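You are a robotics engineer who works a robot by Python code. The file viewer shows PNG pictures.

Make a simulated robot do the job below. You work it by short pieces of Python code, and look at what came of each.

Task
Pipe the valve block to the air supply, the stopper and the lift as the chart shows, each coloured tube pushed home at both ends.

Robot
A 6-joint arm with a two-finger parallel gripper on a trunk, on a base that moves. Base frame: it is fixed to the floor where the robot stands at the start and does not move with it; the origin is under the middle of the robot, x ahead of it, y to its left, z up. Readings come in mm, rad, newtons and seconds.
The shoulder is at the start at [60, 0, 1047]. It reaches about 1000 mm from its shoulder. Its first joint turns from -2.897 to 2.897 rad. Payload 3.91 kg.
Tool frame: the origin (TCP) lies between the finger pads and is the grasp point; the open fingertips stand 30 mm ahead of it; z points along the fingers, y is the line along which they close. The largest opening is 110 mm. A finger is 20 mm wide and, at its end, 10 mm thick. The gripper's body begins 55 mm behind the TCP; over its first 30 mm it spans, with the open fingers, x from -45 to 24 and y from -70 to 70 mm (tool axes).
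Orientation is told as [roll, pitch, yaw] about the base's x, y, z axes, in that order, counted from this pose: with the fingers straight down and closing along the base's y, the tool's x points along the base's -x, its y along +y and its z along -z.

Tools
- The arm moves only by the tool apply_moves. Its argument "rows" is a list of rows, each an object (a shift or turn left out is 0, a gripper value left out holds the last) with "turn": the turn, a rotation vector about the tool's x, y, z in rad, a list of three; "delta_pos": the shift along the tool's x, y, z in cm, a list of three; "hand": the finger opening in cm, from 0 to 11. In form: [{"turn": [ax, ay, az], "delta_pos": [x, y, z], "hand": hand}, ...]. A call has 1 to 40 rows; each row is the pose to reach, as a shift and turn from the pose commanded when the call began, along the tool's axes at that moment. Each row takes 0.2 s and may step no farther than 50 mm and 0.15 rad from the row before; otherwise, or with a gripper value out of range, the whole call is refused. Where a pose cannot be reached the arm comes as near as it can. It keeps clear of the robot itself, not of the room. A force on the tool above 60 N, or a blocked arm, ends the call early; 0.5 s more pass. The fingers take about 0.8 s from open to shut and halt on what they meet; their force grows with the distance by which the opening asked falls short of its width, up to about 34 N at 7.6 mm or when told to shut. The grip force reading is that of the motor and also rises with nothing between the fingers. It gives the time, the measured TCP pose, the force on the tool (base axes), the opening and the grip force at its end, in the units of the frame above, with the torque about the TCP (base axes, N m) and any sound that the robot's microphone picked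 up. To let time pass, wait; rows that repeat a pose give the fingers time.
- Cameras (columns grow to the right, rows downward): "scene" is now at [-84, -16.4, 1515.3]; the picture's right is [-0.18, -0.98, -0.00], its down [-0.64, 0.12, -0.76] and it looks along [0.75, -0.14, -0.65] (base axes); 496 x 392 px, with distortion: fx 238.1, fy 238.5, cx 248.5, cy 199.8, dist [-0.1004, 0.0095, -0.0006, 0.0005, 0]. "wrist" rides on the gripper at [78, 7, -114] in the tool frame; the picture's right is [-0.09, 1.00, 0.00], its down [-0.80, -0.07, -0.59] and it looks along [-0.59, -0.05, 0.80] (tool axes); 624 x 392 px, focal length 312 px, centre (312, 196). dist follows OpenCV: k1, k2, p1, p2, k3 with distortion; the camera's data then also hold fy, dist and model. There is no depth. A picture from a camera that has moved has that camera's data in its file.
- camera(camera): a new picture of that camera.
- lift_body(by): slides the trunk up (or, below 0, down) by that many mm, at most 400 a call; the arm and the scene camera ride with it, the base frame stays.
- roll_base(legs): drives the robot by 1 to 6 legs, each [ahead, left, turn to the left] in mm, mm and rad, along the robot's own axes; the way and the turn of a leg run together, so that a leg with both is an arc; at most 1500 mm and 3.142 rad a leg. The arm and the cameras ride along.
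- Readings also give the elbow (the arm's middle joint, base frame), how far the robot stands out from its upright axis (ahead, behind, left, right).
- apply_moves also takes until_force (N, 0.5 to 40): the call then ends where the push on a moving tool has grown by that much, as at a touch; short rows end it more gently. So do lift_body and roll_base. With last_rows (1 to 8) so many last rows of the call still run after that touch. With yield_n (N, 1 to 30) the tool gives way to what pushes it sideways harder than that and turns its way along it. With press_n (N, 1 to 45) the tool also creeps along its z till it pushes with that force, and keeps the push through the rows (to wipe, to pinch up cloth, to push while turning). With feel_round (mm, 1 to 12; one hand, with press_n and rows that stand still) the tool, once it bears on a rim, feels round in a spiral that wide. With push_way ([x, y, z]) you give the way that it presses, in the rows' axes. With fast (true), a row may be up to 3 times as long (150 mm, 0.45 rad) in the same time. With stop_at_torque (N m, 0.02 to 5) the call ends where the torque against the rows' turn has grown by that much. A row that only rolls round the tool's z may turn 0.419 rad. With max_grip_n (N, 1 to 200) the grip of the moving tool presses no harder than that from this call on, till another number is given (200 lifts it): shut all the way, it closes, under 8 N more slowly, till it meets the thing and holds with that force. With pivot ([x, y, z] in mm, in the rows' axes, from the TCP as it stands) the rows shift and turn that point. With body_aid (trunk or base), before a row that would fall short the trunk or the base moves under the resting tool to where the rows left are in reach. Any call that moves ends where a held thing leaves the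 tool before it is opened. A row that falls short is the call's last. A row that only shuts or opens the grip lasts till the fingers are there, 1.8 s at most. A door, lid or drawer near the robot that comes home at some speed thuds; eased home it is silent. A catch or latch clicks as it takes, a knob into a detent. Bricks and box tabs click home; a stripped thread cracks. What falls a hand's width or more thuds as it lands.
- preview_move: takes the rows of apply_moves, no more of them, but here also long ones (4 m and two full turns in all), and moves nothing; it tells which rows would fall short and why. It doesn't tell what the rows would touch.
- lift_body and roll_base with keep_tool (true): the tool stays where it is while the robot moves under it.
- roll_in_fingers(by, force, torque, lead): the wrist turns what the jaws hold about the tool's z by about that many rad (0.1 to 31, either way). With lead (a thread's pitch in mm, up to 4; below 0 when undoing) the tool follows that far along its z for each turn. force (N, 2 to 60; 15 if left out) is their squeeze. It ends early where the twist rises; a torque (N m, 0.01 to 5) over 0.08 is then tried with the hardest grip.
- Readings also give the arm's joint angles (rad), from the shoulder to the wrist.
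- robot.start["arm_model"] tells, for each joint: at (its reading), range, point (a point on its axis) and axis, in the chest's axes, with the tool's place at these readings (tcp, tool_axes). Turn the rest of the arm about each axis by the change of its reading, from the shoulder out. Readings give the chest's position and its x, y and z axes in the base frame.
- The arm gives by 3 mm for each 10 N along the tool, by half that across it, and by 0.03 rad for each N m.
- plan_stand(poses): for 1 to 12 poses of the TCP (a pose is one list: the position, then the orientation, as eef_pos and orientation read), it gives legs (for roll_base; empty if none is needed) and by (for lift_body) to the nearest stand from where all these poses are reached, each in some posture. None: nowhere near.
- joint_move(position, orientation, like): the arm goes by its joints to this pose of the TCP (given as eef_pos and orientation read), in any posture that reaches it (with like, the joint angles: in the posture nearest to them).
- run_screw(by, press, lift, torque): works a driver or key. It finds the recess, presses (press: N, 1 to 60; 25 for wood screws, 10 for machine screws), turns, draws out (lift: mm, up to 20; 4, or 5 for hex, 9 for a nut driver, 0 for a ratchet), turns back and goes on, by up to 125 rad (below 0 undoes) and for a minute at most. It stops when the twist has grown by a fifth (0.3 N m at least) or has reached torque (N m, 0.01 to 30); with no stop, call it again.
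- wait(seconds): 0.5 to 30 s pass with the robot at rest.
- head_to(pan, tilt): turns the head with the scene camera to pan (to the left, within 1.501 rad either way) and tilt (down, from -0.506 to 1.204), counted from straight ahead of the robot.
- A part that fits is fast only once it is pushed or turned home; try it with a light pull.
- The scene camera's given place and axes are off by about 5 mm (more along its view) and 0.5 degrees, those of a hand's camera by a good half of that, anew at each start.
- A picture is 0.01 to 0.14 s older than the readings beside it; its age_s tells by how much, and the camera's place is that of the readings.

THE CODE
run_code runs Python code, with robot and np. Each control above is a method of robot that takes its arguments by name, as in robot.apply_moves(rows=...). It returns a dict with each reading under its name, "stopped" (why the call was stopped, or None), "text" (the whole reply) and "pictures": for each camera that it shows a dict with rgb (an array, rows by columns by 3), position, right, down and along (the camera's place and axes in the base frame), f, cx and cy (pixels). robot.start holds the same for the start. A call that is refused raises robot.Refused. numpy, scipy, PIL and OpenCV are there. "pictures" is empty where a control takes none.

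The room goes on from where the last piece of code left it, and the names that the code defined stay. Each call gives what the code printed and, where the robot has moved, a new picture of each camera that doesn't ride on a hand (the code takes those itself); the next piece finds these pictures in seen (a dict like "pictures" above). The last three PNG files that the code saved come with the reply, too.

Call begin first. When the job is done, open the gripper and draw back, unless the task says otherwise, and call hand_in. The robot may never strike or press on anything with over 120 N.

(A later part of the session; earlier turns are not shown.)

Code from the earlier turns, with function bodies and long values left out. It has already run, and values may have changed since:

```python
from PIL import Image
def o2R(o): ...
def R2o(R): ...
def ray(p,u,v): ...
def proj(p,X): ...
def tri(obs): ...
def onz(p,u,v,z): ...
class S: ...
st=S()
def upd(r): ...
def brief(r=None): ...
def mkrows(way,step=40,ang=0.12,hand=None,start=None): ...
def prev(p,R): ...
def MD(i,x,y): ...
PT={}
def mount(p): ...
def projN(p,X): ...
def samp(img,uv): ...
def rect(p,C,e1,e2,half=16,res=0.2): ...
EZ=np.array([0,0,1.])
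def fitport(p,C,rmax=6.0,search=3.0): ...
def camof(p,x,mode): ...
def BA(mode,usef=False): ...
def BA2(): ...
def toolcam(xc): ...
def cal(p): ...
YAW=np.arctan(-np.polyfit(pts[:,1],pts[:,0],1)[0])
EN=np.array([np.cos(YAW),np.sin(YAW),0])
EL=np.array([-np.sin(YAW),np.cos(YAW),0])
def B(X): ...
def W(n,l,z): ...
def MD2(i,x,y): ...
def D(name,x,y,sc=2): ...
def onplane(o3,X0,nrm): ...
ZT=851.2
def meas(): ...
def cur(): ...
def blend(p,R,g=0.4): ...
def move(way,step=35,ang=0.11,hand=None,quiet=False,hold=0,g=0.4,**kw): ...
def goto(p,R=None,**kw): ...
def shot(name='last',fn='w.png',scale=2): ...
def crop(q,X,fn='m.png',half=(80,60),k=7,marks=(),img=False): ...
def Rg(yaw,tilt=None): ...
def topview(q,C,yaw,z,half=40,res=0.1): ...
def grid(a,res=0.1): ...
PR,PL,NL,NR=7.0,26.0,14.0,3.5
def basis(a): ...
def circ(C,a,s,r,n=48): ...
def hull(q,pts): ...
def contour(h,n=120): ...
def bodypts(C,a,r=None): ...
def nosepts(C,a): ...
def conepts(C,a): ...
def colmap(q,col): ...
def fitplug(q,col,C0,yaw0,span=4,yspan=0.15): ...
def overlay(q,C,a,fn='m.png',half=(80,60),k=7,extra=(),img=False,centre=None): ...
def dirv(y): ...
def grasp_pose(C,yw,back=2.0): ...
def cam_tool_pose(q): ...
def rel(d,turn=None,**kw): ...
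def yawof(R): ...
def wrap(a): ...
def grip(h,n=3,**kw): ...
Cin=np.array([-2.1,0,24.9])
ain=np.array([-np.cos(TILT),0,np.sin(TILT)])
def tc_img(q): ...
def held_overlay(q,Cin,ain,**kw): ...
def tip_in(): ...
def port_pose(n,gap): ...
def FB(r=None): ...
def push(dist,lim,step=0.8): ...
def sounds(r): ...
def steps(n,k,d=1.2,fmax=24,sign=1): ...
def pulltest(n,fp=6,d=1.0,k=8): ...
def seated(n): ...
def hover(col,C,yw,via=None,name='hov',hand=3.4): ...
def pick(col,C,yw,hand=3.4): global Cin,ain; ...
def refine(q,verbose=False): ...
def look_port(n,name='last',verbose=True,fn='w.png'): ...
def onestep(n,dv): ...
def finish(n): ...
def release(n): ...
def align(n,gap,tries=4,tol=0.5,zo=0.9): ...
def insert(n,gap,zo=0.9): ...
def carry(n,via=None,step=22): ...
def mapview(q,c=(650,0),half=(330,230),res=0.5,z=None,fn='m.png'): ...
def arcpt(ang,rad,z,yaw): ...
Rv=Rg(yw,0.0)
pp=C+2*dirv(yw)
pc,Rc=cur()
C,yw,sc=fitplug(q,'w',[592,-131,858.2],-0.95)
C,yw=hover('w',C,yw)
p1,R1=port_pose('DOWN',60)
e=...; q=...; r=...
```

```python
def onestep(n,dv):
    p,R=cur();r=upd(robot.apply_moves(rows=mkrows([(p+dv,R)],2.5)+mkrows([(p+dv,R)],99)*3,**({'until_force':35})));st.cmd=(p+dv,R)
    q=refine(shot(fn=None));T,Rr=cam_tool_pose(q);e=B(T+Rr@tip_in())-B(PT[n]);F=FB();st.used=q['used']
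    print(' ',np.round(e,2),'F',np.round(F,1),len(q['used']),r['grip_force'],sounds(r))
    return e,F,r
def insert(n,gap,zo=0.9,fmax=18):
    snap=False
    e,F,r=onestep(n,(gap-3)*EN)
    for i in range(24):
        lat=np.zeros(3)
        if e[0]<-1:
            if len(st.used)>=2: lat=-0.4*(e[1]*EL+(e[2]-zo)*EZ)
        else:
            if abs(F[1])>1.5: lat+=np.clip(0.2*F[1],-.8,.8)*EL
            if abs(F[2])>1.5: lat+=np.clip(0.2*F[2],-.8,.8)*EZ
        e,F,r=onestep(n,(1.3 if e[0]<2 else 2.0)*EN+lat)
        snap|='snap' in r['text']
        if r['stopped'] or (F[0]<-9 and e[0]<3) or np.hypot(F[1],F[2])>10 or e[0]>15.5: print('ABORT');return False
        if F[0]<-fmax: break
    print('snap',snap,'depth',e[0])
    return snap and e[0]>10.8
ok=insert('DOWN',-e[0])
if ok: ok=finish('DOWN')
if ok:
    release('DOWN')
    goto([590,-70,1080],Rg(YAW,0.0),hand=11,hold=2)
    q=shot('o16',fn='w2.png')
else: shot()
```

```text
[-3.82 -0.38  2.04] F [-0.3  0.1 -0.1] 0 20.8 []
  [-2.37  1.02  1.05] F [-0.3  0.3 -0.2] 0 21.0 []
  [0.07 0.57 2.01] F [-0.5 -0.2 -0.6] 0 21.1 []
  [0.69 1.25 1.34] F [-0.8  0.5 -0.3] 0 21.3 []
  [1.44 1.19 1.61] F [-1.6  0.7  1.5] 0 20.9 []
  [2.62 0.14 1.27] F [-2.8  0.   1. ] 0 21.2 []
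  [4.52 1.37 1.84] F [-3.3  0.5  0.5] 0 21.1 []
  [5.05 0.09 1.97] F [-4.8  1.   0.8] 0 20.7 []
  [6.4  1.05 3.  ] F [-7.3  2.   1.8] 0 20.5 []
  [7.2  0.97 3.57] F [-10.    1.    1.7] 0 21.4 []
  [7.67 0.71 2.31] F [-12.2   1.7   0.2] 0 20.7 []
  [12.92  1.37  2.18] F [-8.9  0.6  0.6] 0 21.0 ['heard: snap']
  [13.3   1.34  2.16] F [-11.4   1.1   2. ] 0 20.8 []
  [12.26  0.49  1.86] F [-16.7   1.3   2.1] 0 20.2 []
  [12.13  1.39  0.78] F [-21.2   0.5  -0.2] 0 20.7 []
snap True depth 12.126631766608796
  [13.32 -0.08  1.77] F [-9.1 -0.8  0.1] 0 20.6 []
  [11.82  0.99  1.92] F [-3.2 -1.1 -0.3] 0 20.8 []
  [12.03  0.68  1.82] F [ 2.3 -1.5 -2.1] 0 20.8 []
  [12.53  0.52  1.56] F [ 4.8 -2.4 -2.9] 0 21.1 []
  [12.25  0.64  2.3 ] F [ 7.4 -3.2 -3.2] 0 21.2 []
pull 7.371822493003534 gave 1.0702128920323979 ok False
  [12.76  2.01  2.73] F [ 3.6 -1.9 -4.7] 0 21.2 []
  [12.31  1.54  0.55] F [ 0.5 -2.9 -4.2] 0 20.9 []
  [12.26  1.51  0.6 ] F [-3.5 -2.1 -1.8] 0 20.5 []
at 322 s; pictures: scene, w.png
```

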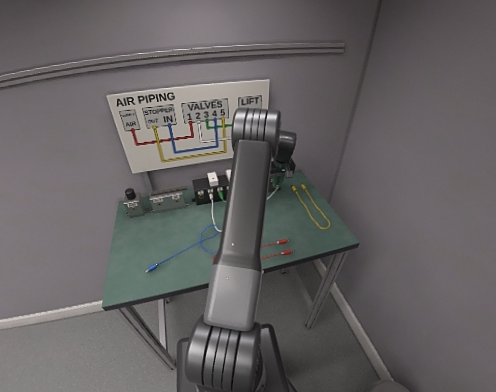

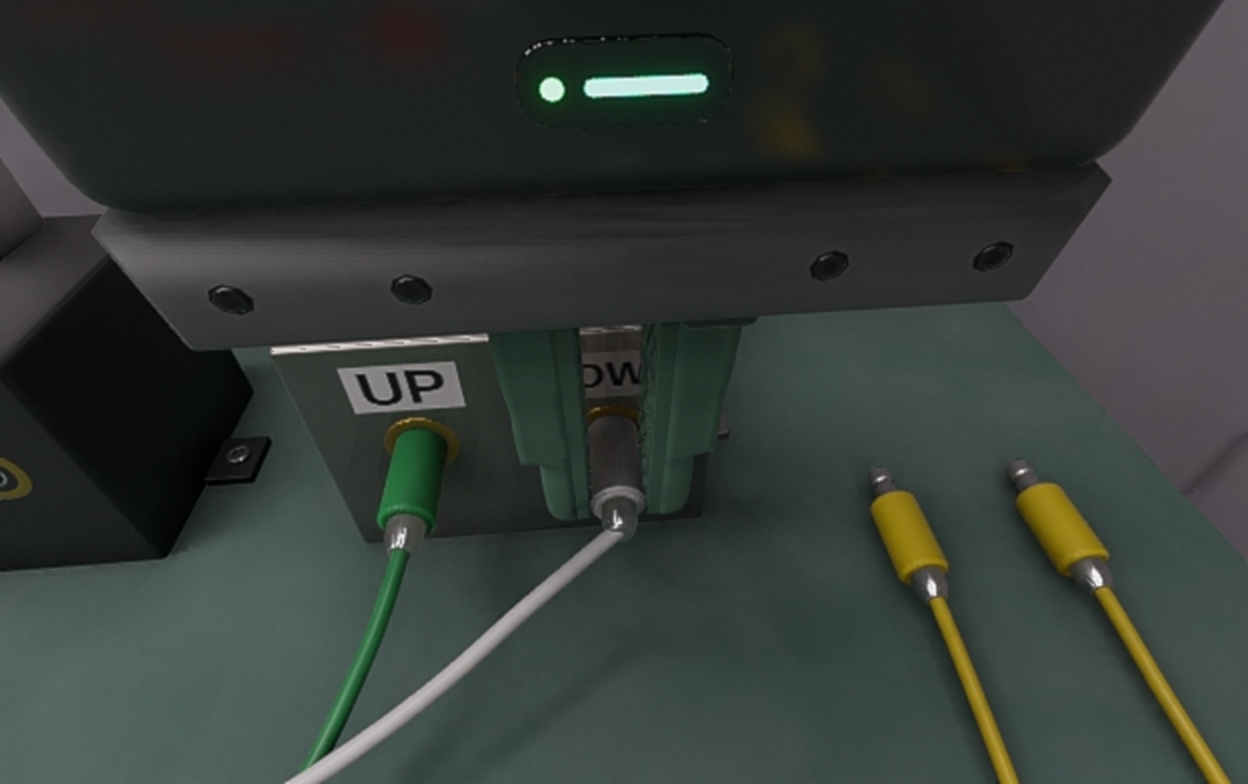

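```python
for i in range(5):
    e,F,r=onestep('DOWN',2*EN)
    if F[0]<-14: break
e,F,r=onestep('DOWN',F[0]*0.3*EN)
release('DOWN')
goto([590,-70,1080],Rg(YAW,0.0),hand=11,hold=2)
q=shot('o16',fn='w2.png')
```

```text
[13.05  0.39  2.09] F [-8.  -0.5 -0.3] 0 20.8 []
  [12.65  0.13  1.69] F [-14.1  -0.1   1.3] 0 20.7 []
  [12.79 -0.5   2.35] F [-4.5 -1.9  0.2] 0 20.9 []
t 327.7 pos [828.2, -371.2, 920.9] ori [-0.003, -0.191, 0.102] F [-0.4, 0.0, 0.0] T [-0.02, -0.02, 0.0] w 26.2 g 0.0 stop None
    ['mean force: [-0.35, -0.47, -0.03]', "joints allow a turn about the tool's z of: [3.491, -2.443]"]
t 329.9 pos [795.0, -373.8, 970.1] ori [-0.002, -0.2, 0.102] F [0.0, 0.5, -0.2] T [-0.02, 0.02, -0.03] w 26.2 g 0.1 stop None
    ["joints allow a turn about the tool's z of: [3.491, -2.443]"]
t 333.4 pos [588.0, -67.5, 1080.1] ori [0.004, -0.004, 0.104] F [0.6, 0.0, 0.3] T [-0.02, 0.01, -0.02] w 109.9 g 0.1 stop None
    ['mean force: [-0.37, 0.38, -0.15]', "joints allow a turn about the tool's z of: [2.793, -2.967]"]
at 333 s; pictures: scene, w.png, m.png, w2.png
```

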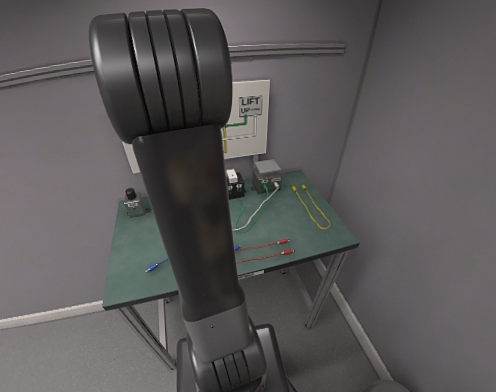

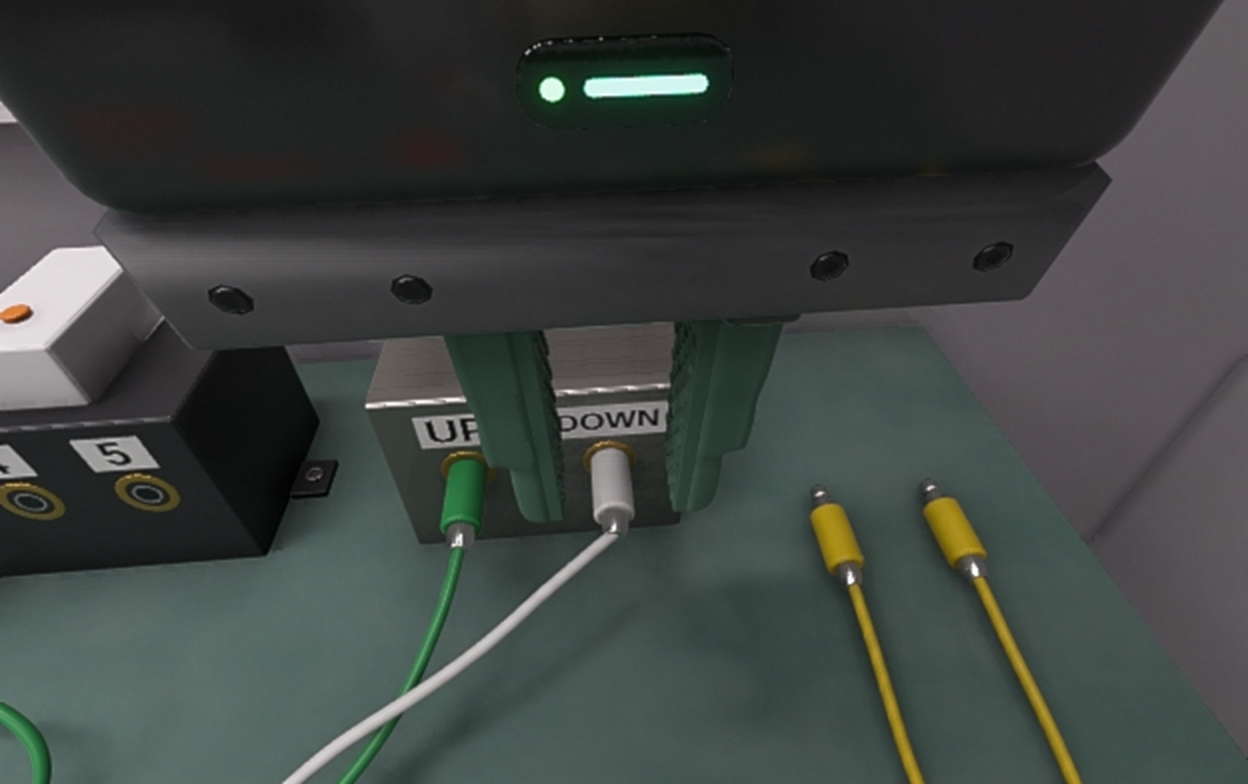

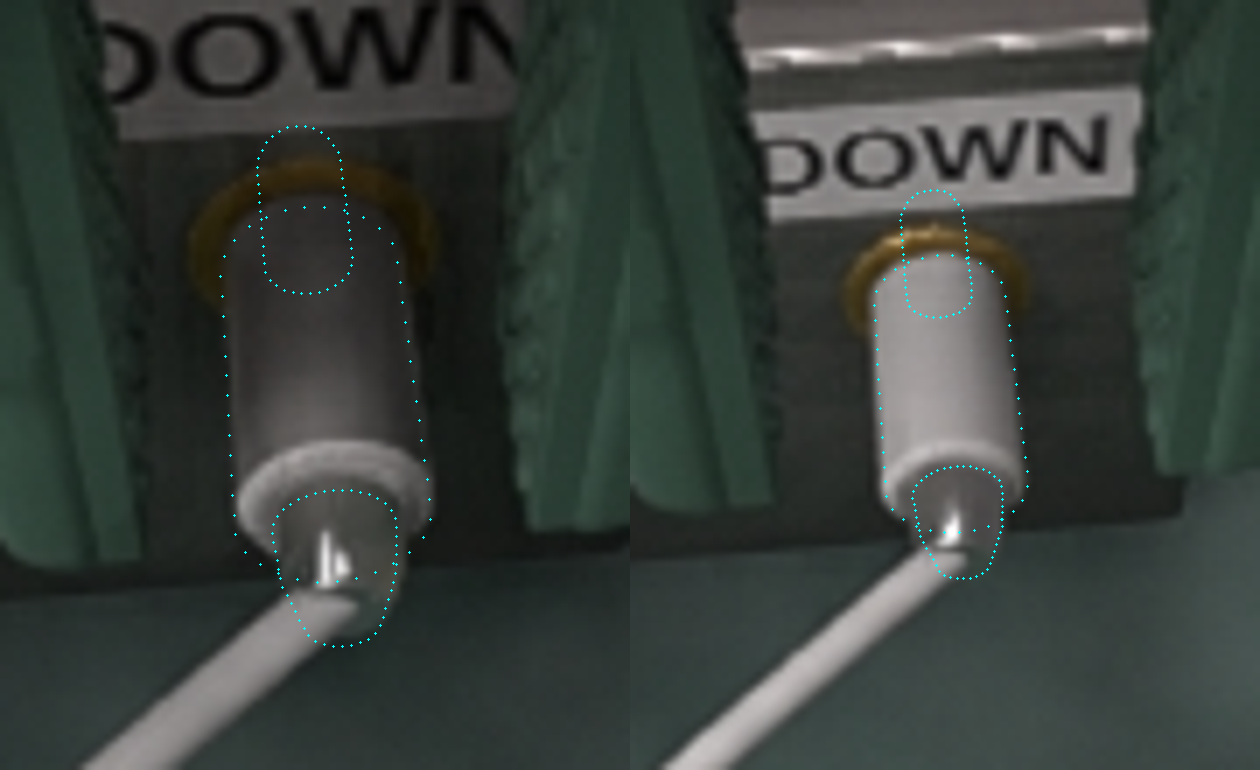

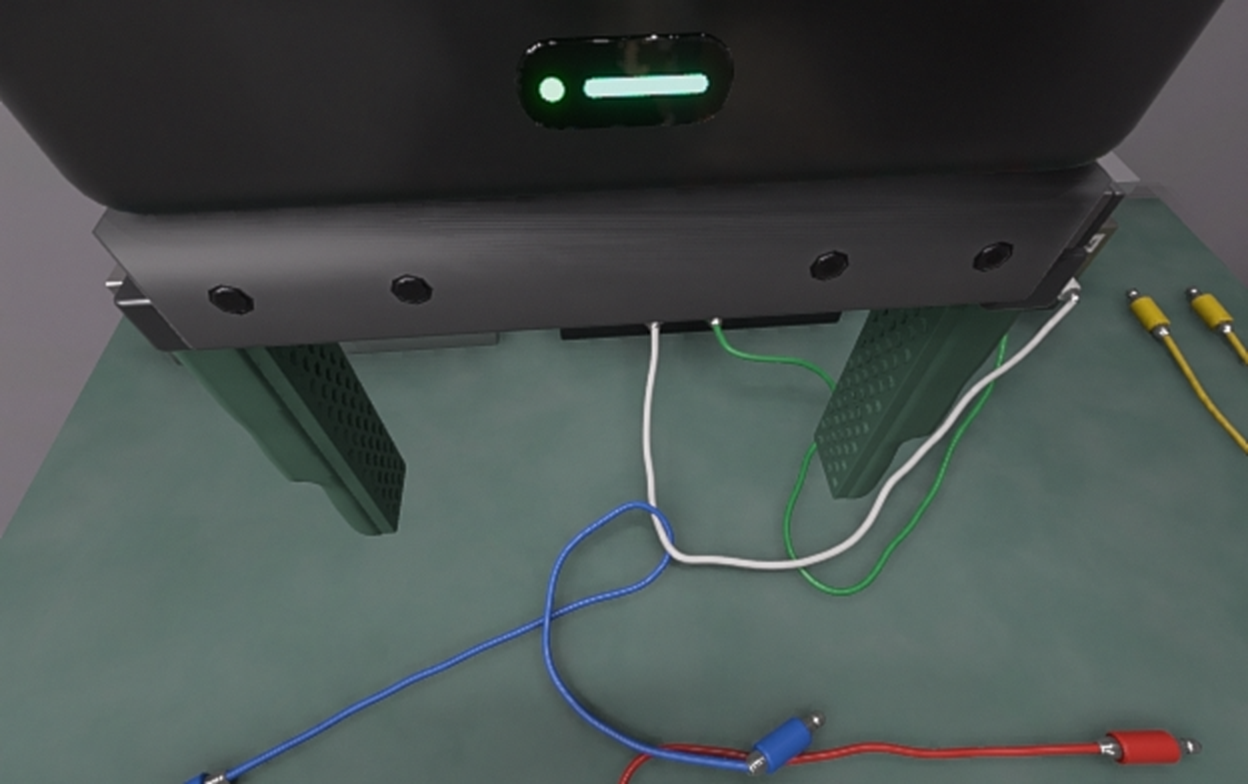

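```python
C0=onz(*D('o16',783,742),ZT+PR);print(C0)
goto([C0[0]-5,C0[1]+5,925],Rg(-0.9,0.0),hand=3.0,hold=2)
q=shot('b1a');C,yw,sc=fitplug(q,'b',C0,-0.85,span=5,yspan=0.25);print(C,yw,sc)
mapview(q,(C[0],C[1]),(70,50),res=0.125,z=ZT+2,fn='m2.png');overlay(q,C,dirv(yw))
```

```text
[ 554.422 -145.416  858.2  ]
t 335.9 pos [550.5, -141.7, 926.7] ori [0.0, -0.004, -0.897] F [0.2, 0.0, 0.5] T [-0.04, -0.01, -0.03] w 29.9 g 0.1 stop None
    ['mean force: [-0.36, 0.05, 0.31]', "joints allow a turn about the tool's z of: [2.094, -3.84]"]
[ 553.762 -145.536  858.2  ] -1.044443509173222 0.44490284147534803
at 336 s; pictures: scene, w.png, m2.png, m.png
```

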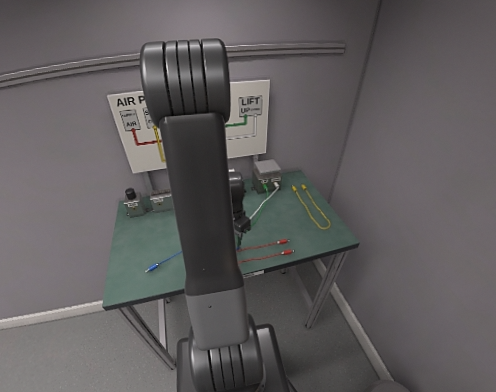

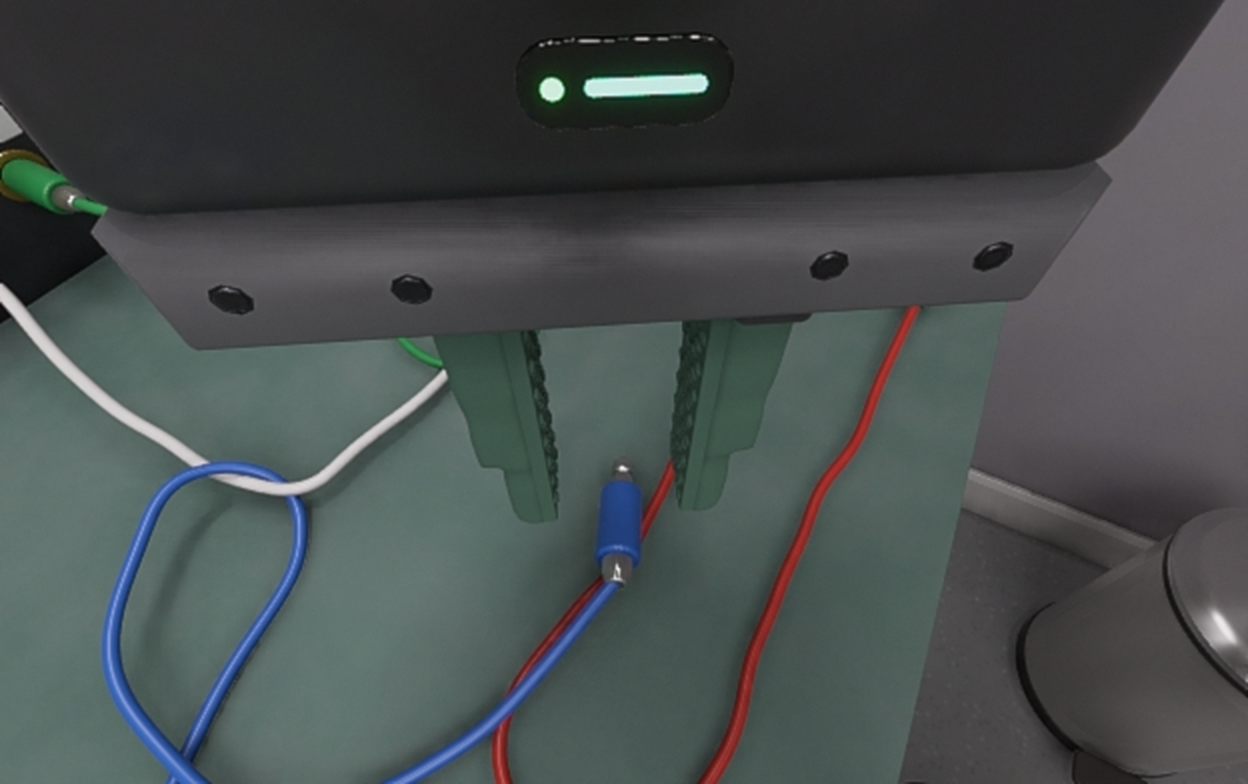

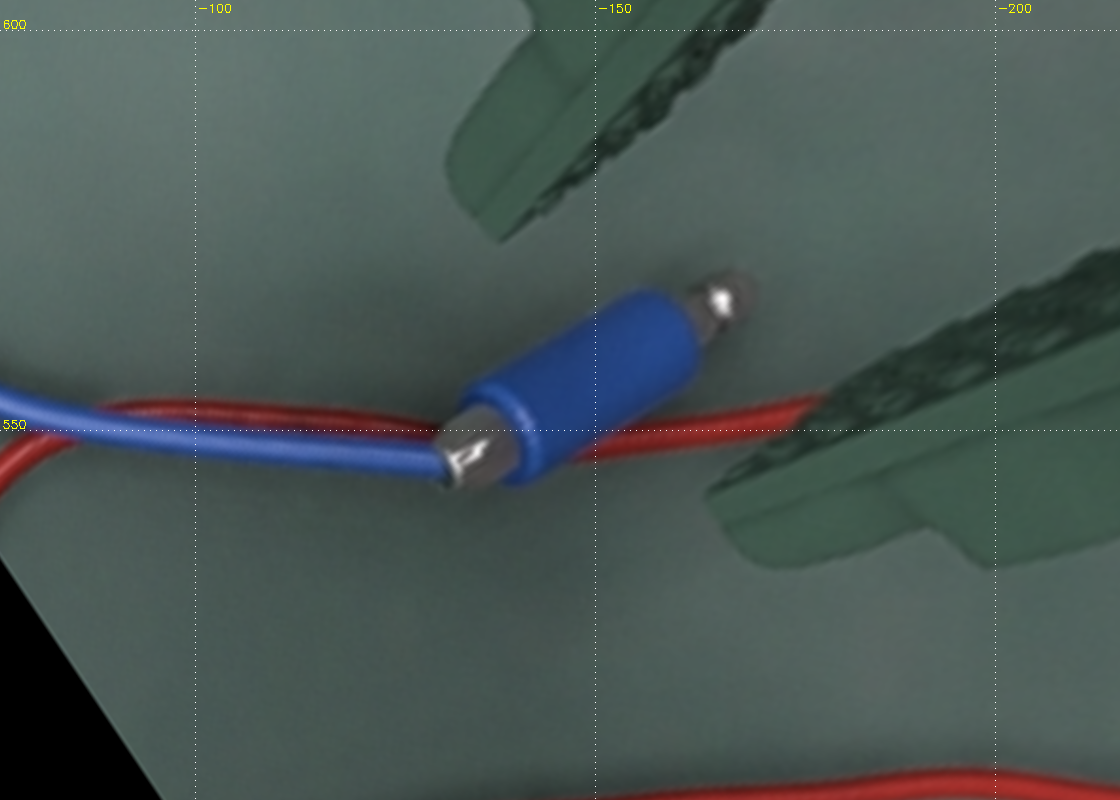

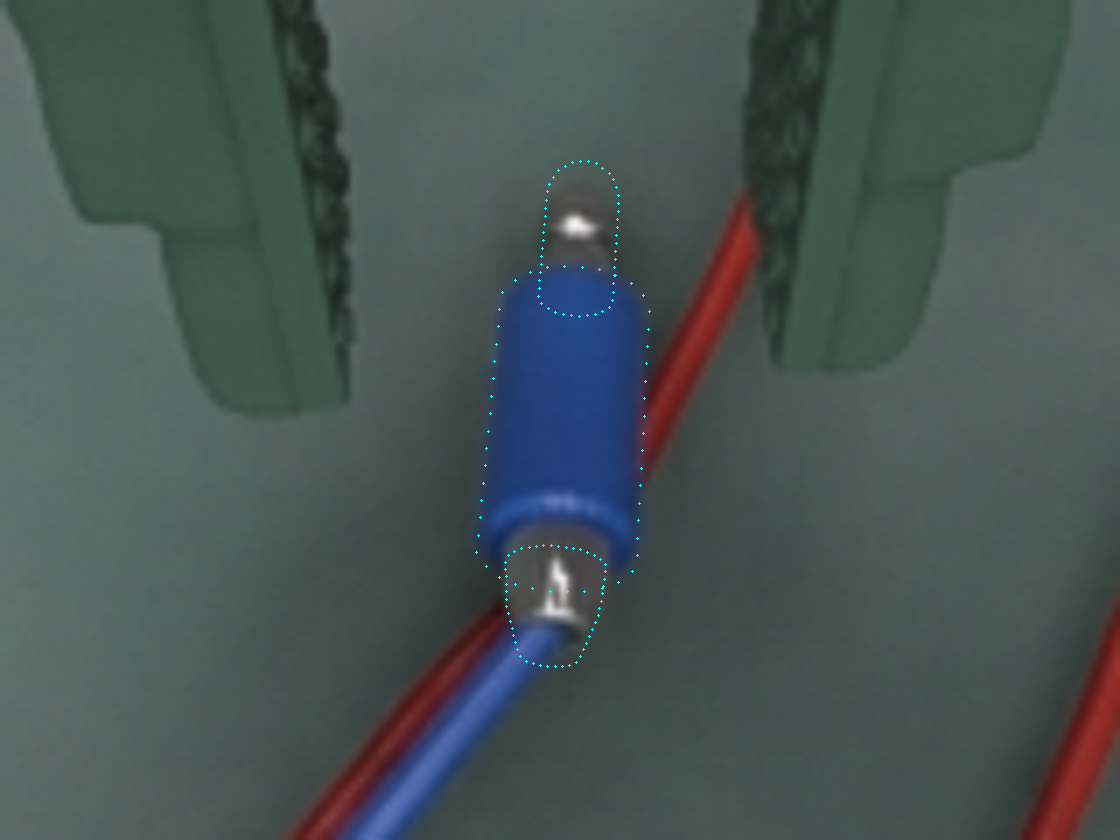

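```python
Rv=Rg(yw,0.0);pp=C-1.0*dirv(yw)
goto([pp[0],pp[1],893],Rv,hold=2,step=12,quiet=True)
q=shot('b1b',fn=None);C2,yw2,sc=fitplug(q,'b',C,yw);T,R=cam_tool_pose(q);loc=R.T@(C2-T);print(C2,yw2,sc,loc)
r=goto(np.r_[(cur()[0]+0.8*loc[1]*R[:,1])[:2],886.0],Rv,hold=2,step=2,until_force=3)
r=upd(robot.apply_moves(rows=[{'hand':h} for h in (2.6,2.2,1.8,1.4,1.05,1.05,1.05,1.05)]));brief()
q=shot('b1c',fn='w2.png')
pc,Rc=cur()
move([(pc+[3,0,6],None),(pc+[44,0,5],Rg(-0.6,0.0)),(pc+[44,0,-3],None)],step=4,ang=0.05,hold=1,g=0,until_force=3)
r=upd(robot.apply_moves(rows=[{'hand':h} for h in (1.4,1.8,2.2,2.6,3.0,3.0,3.0)]));brief()
rel([0,0,40],step=8,hold=3)
q=shot('b1d');mapview(q,(590,-140),(70,60),res=0.125,z=ZT+2);
```

```text
[ 553.522 -143.833  858.2  ] -1.02571700047018 0.39762201250441465 [-0.835 -1.861 34.393]
t 338.4 pos [551.4, -146.2, 886.5] ori [0.002, 0.006, -1.047] F [-0.5, -0.1, 0.4] T [-0.03, -0.03, 0.01] w 29.9 g 0.1 stop None
    ['mean force: [-0.23, -0.69, -0.08]', "joints allow a turn about the tool's z of: [1.92, -4.014]"]
t 340.4 pos [552.2, -144.4, 886.6] ori [-0.003, 0.0, -1.047] F [0.2, 0.0, 0.4] T [0.02, 0.0, 0.01] w 12.6 g 9.8 stop None
    ['mean force: [-0.11, 0.22, 0.08]', "joints allow a turn about the tool's z of: [1.92, -4.014]"]
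t 344.1 pos [595.0, -146.2, 886.6] ori [-0.002, -0.002, -0.606] F [0.6, -0.6, 0.1] T [0.01, 0.02, -0.01] w 12.6 g 9.7 stop stopped in row 16: the force on the tool changed by as much as was asked; the commanded pose now lies on the row's line, as far along as the tool got
    ["joints allow a turn about the tool's z of: [2.269, -3.491]", "stopped in row 16: the force on the tool changed by as much as was asked; the commanded pose now lies on the row's line, as far along as the tool got"]
t 346.3 pos [595.0, -146.0, 886.6] ori [-0.004, 0.0, -0.604] F [-0.1, -0.4, -0.9] T [0.02, 0.0, -0.02] w 30.1 g 0.1 stop None
    ['mean force: [-0.12, 0.03, 0.04]', "joints allow a turn about the tool's z of: [2.269, -3.491]"]
t 348.0 pos [595.4, -146.2, 925.0] ori [-0.004, 0.0, -0.604] F [0.1, 0.3, 0.6] T [0.0, 0.01, 0.0] w 30.1 g 0.0 stop None
    ['mean force: [0.22, -0.29, -0.06]', "joints allow a turn about the tool's z of: [2.269, -3.491]"]
at 348 s; pictures: scene, w2.png, w.png, m.png
```

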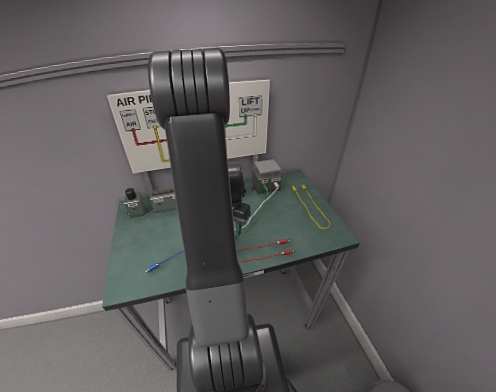

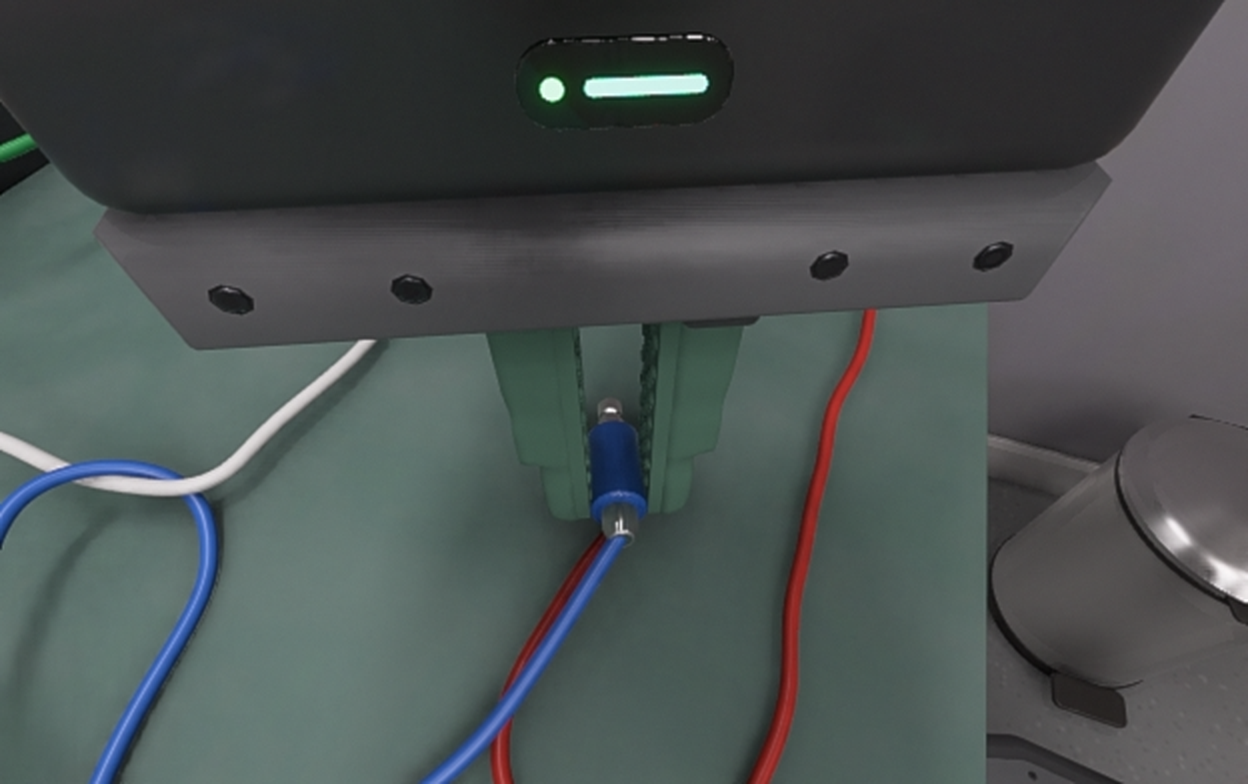

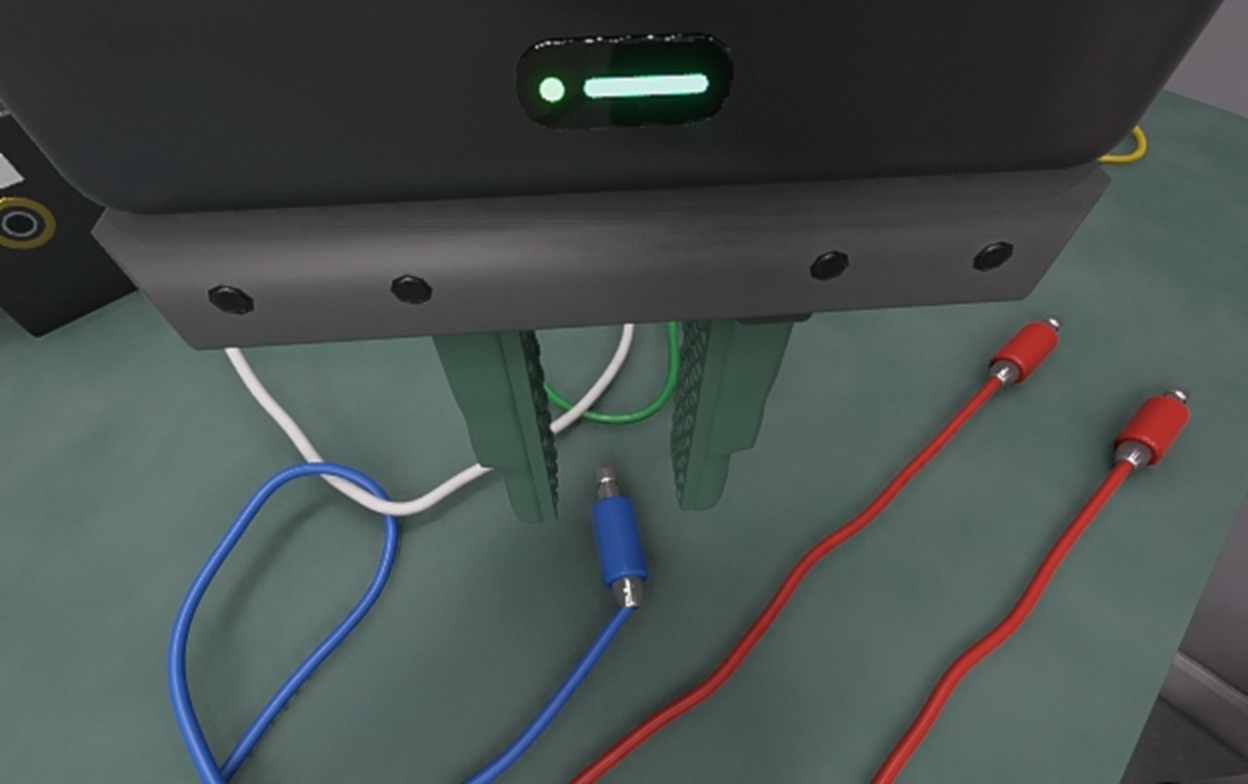

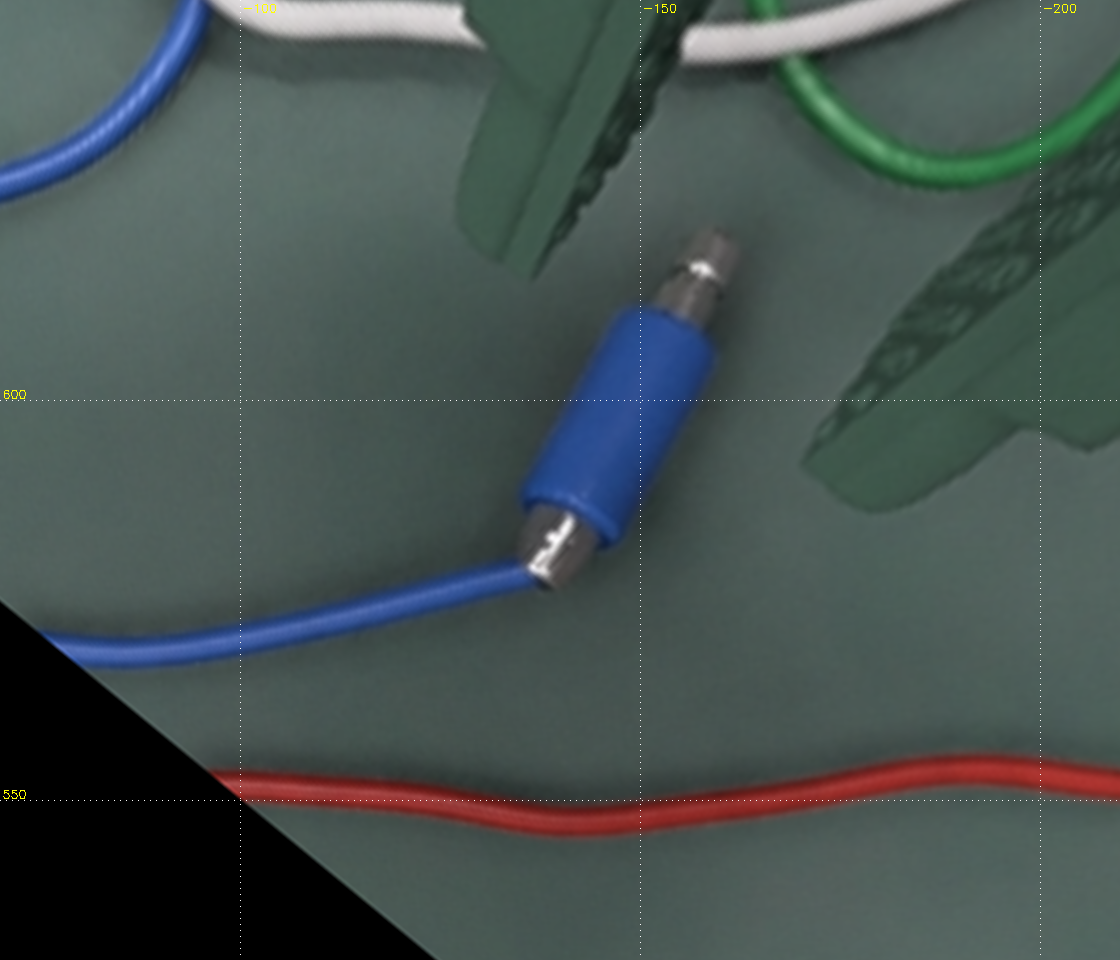

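```python
C,yw,sc=fitplug(q,'b',[594,-145,858.2],-0.5);print(C,yw,sc)
C,yw=hover('b',C,yw)
pick('b',C,yw)
move([([595,-140,950],None),([560,-70,1050],Rg(-0.3)),([620,0,1130],Rg(0.0))],step=15,hold=2)
q=shot('b1e',fn='w2.png')
move([([710,-70,1150],Rg(0.0)),([740,-170,1120],Rg(YAW))],step=15,hold=2)
q=shot('b1f')
```

```text
[ 594.542 -145.609  858.2  ] -0.4958460653385603 0.4265722717524867
hover fit [ 594.908 -145.531  858.2  ] -0.503 0.408 [-0.056, 0.586, 0.0, 1.957, -0.243, 0.438, 0.756]
t 353.4 pos [589.7, -141.8, 881.0] ori [0.003, -0.202, -0.501] F [0.7, -0.3, 0.7] T [0.01, -0.02, 0.04] w 33.9 g 0.1 stop stopped in row 13: the force on the tool changed by as much as was asked; the commanded pose now lies on the row's line, as far along as the tool got
    ["joints allow a turn about the tool's z of: [2.094, -3.84]", "stopped in row 13: the force on the tool changed by as much as was asked; the commanded pose now lies on the row's line, as far along as the tool got"]
  in tool [-0.361 -0.595 24.435] yaw -0.499 -0.502 Tz 882.1 881.5
  in tool [-1.576 -0.336 24.125] yaw -0.502 -0.503 Tz 881.5 881.4
t 356.8 pos [588.7, -142.4, 882.3] ori [0.0, -0.2, -0.502] F [-0.1, -0.1, 0.3] T [0.02, 0.0, 0.0] w 12.7 g 21.0 stop None
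    ['mean force: [-0.01, 0.02, 0.18]', "joints allow a turn about the tool's z of: [2.094, -3.84]"]
t 358.1 pos [588.7, -141.4, 907.2] ori [0.0, -0.2, -0.502] F [-0.1, 0.4, -0.7] T [-0.02, 0.04, 0.02] w 12.7 g 21.0 stop None
    ['mean force: [-0.33, -0.02, 0.04]', "joints allow a turn about the tool's z of: [2.094, -3.84]"]
Cin [-2.874  0.    26.4  ]
t 363.0 pos [620.2, 0.3, 1130.4] ori [-0.003, -0.197, -0.005] F [-0.6, -0.3, 0.5] T [0.0, -0.01, -0.01] w 12.6 g 21.1 stop None
    ['mean force: [0.56, 0.05, -0.17]', "joints allow a turn about the tool's z of: [2.618, -3.316]"]
t 366.6 pos [741.1, -171.7, 1120.1] ori [0.002, -0.204, 0.095] F [-0.2, 0.1, -0.6] T [-0.04, -0.03, -0.01] w 12.6 g 20.8 stop None
    ['mean force: [0.34, -0.53, 0.11]', "joints allow a turn about the tool's z of: [3.142, -2.793]"]
at 367 s; pictures: scene, m.png, w2.png, w.png
```

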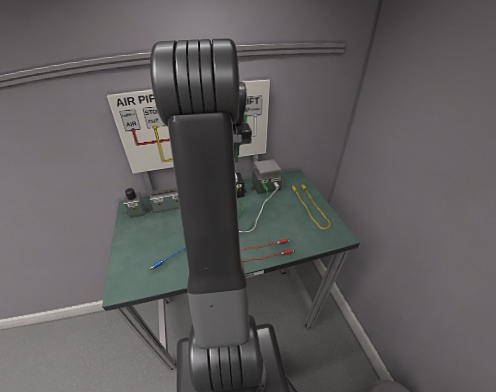

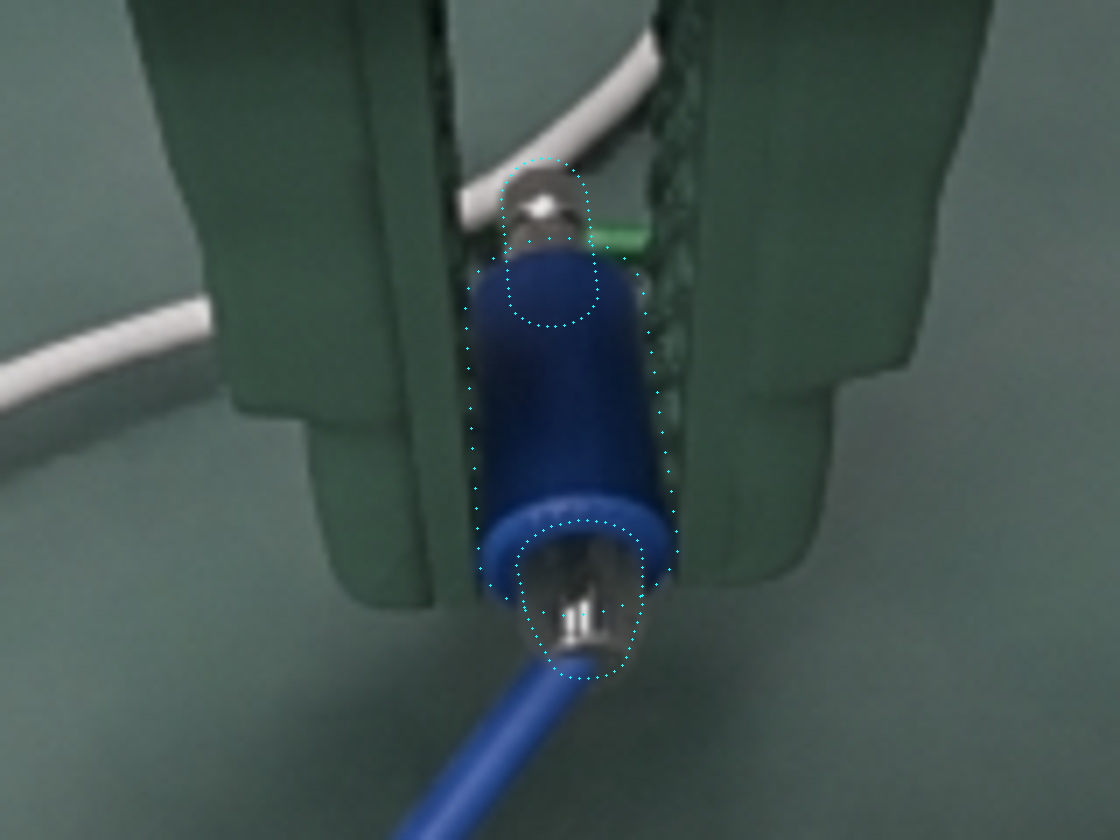

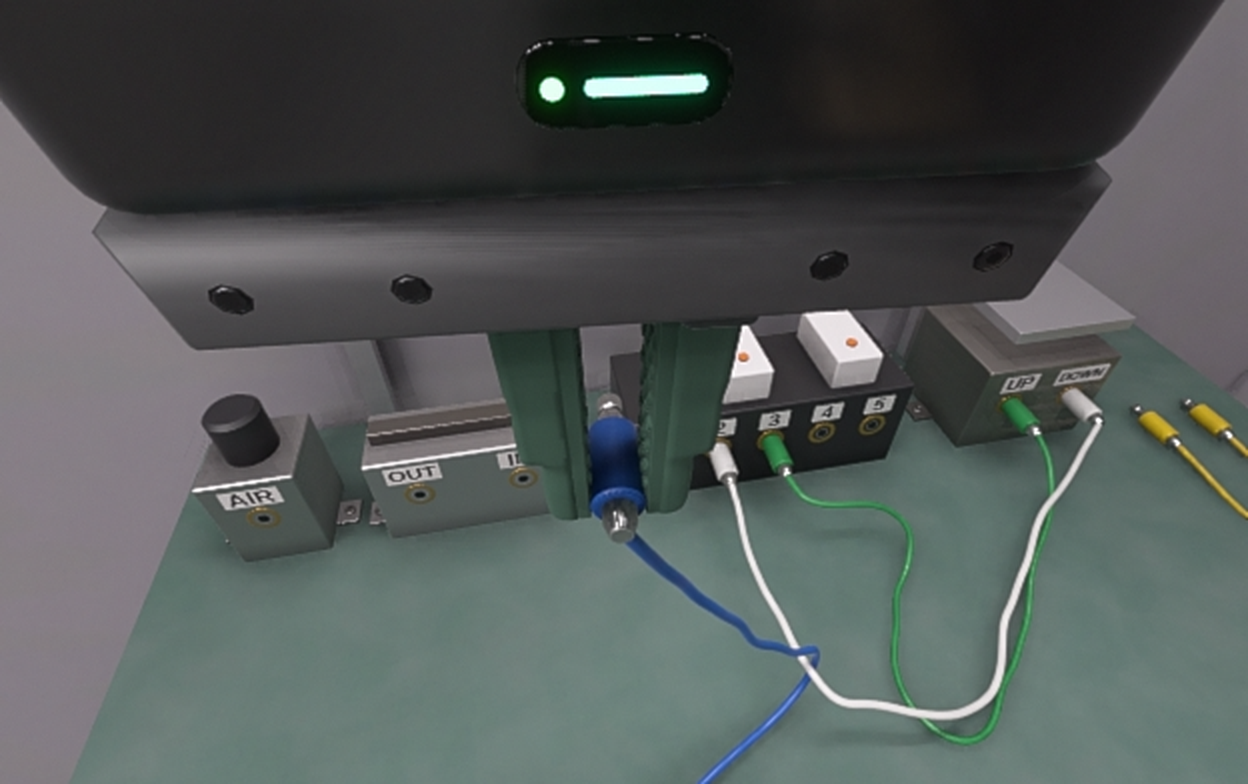

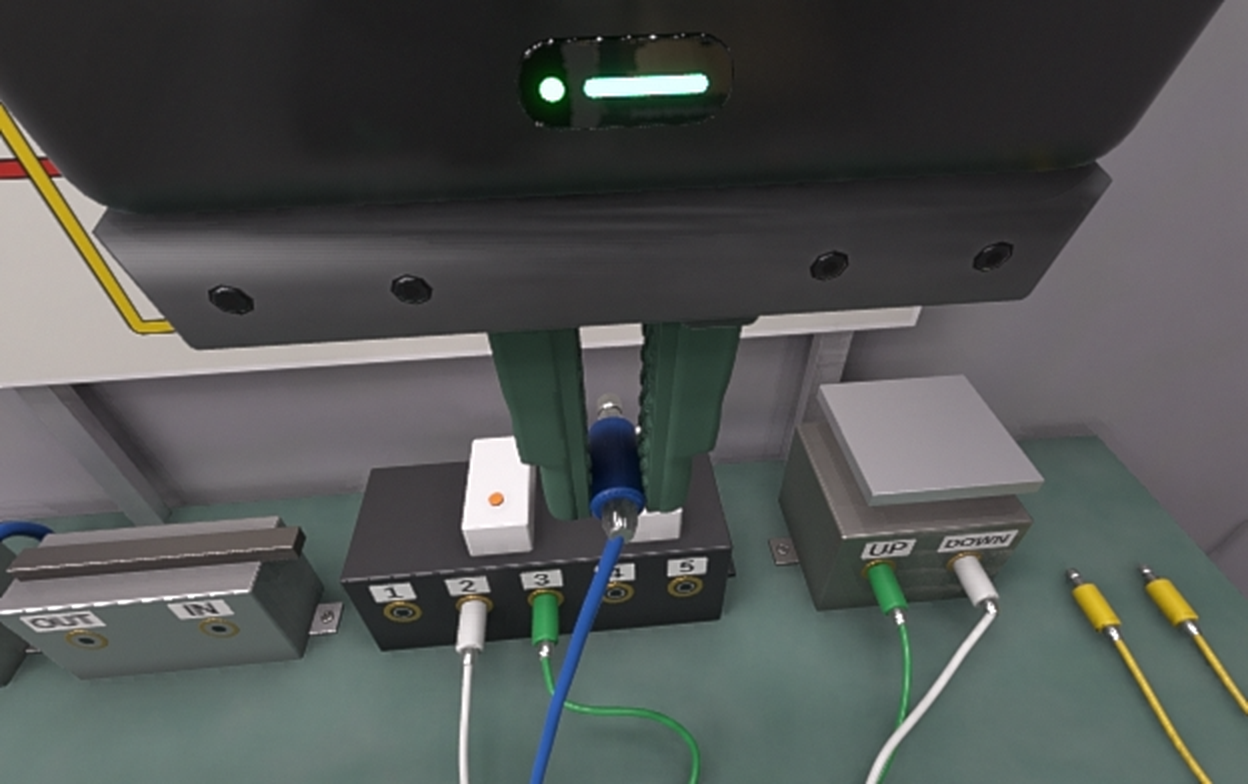

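```python
Cin=Cin-1.25*ain
p1,R1=port_pose('4',16)
move([(p1+[0,0,110]-25*EN,R1),(p1+[0,0,30]-5*EN,R1)],step=12,hold=2)
q=shot('b1g',fn='w2.png')
r=move([(p1,R1)],step=4,hold=2,until_force=3)
q,tip,e=align('4',9)
```

```text
t 370.1 pos [773.5, -169.1, 948.2] ori [0.001, -0.203, 0.105] F [-0.7, 0.3, 0.4] T [-0.03, 0.02, 0.01] w 12.6 g 20.4 stop None
    ['mean force: [0.34, -0.03, -0.18]', "joints allow a turn about the tool's z of: [3.142, -2.793]"]
t 372.3 pos [778.1, -169.3, 918.9] ori [-0.005, -0.198, 0.106] F [-0.1, 0.3, -0.1] T [0.02, 0.02, 0.01] w 12.6 g 20.6 stop None
    ['mean force: [-0.22, 0.04, 0.19]', "joints allow a turn about the tool's z of: [3.142, -2.793]"]
tip-port (n,l,z) [-16.534  -0.668  -0.023] yaw err 0.005 pitch 0.0003 ['1', '4']
tip-port (n,l,z) [-9.805  0.393  1.512] yaw err 0.0023 pitch -0.0011 ['1']
tip-port (n,l,z) [-9.997 -0.34   1.011] yaw err 0.0023 pitch -0.0015 ['1', '4']
at 374 s; pictures: scene, w2.png, w.png, m.png
```

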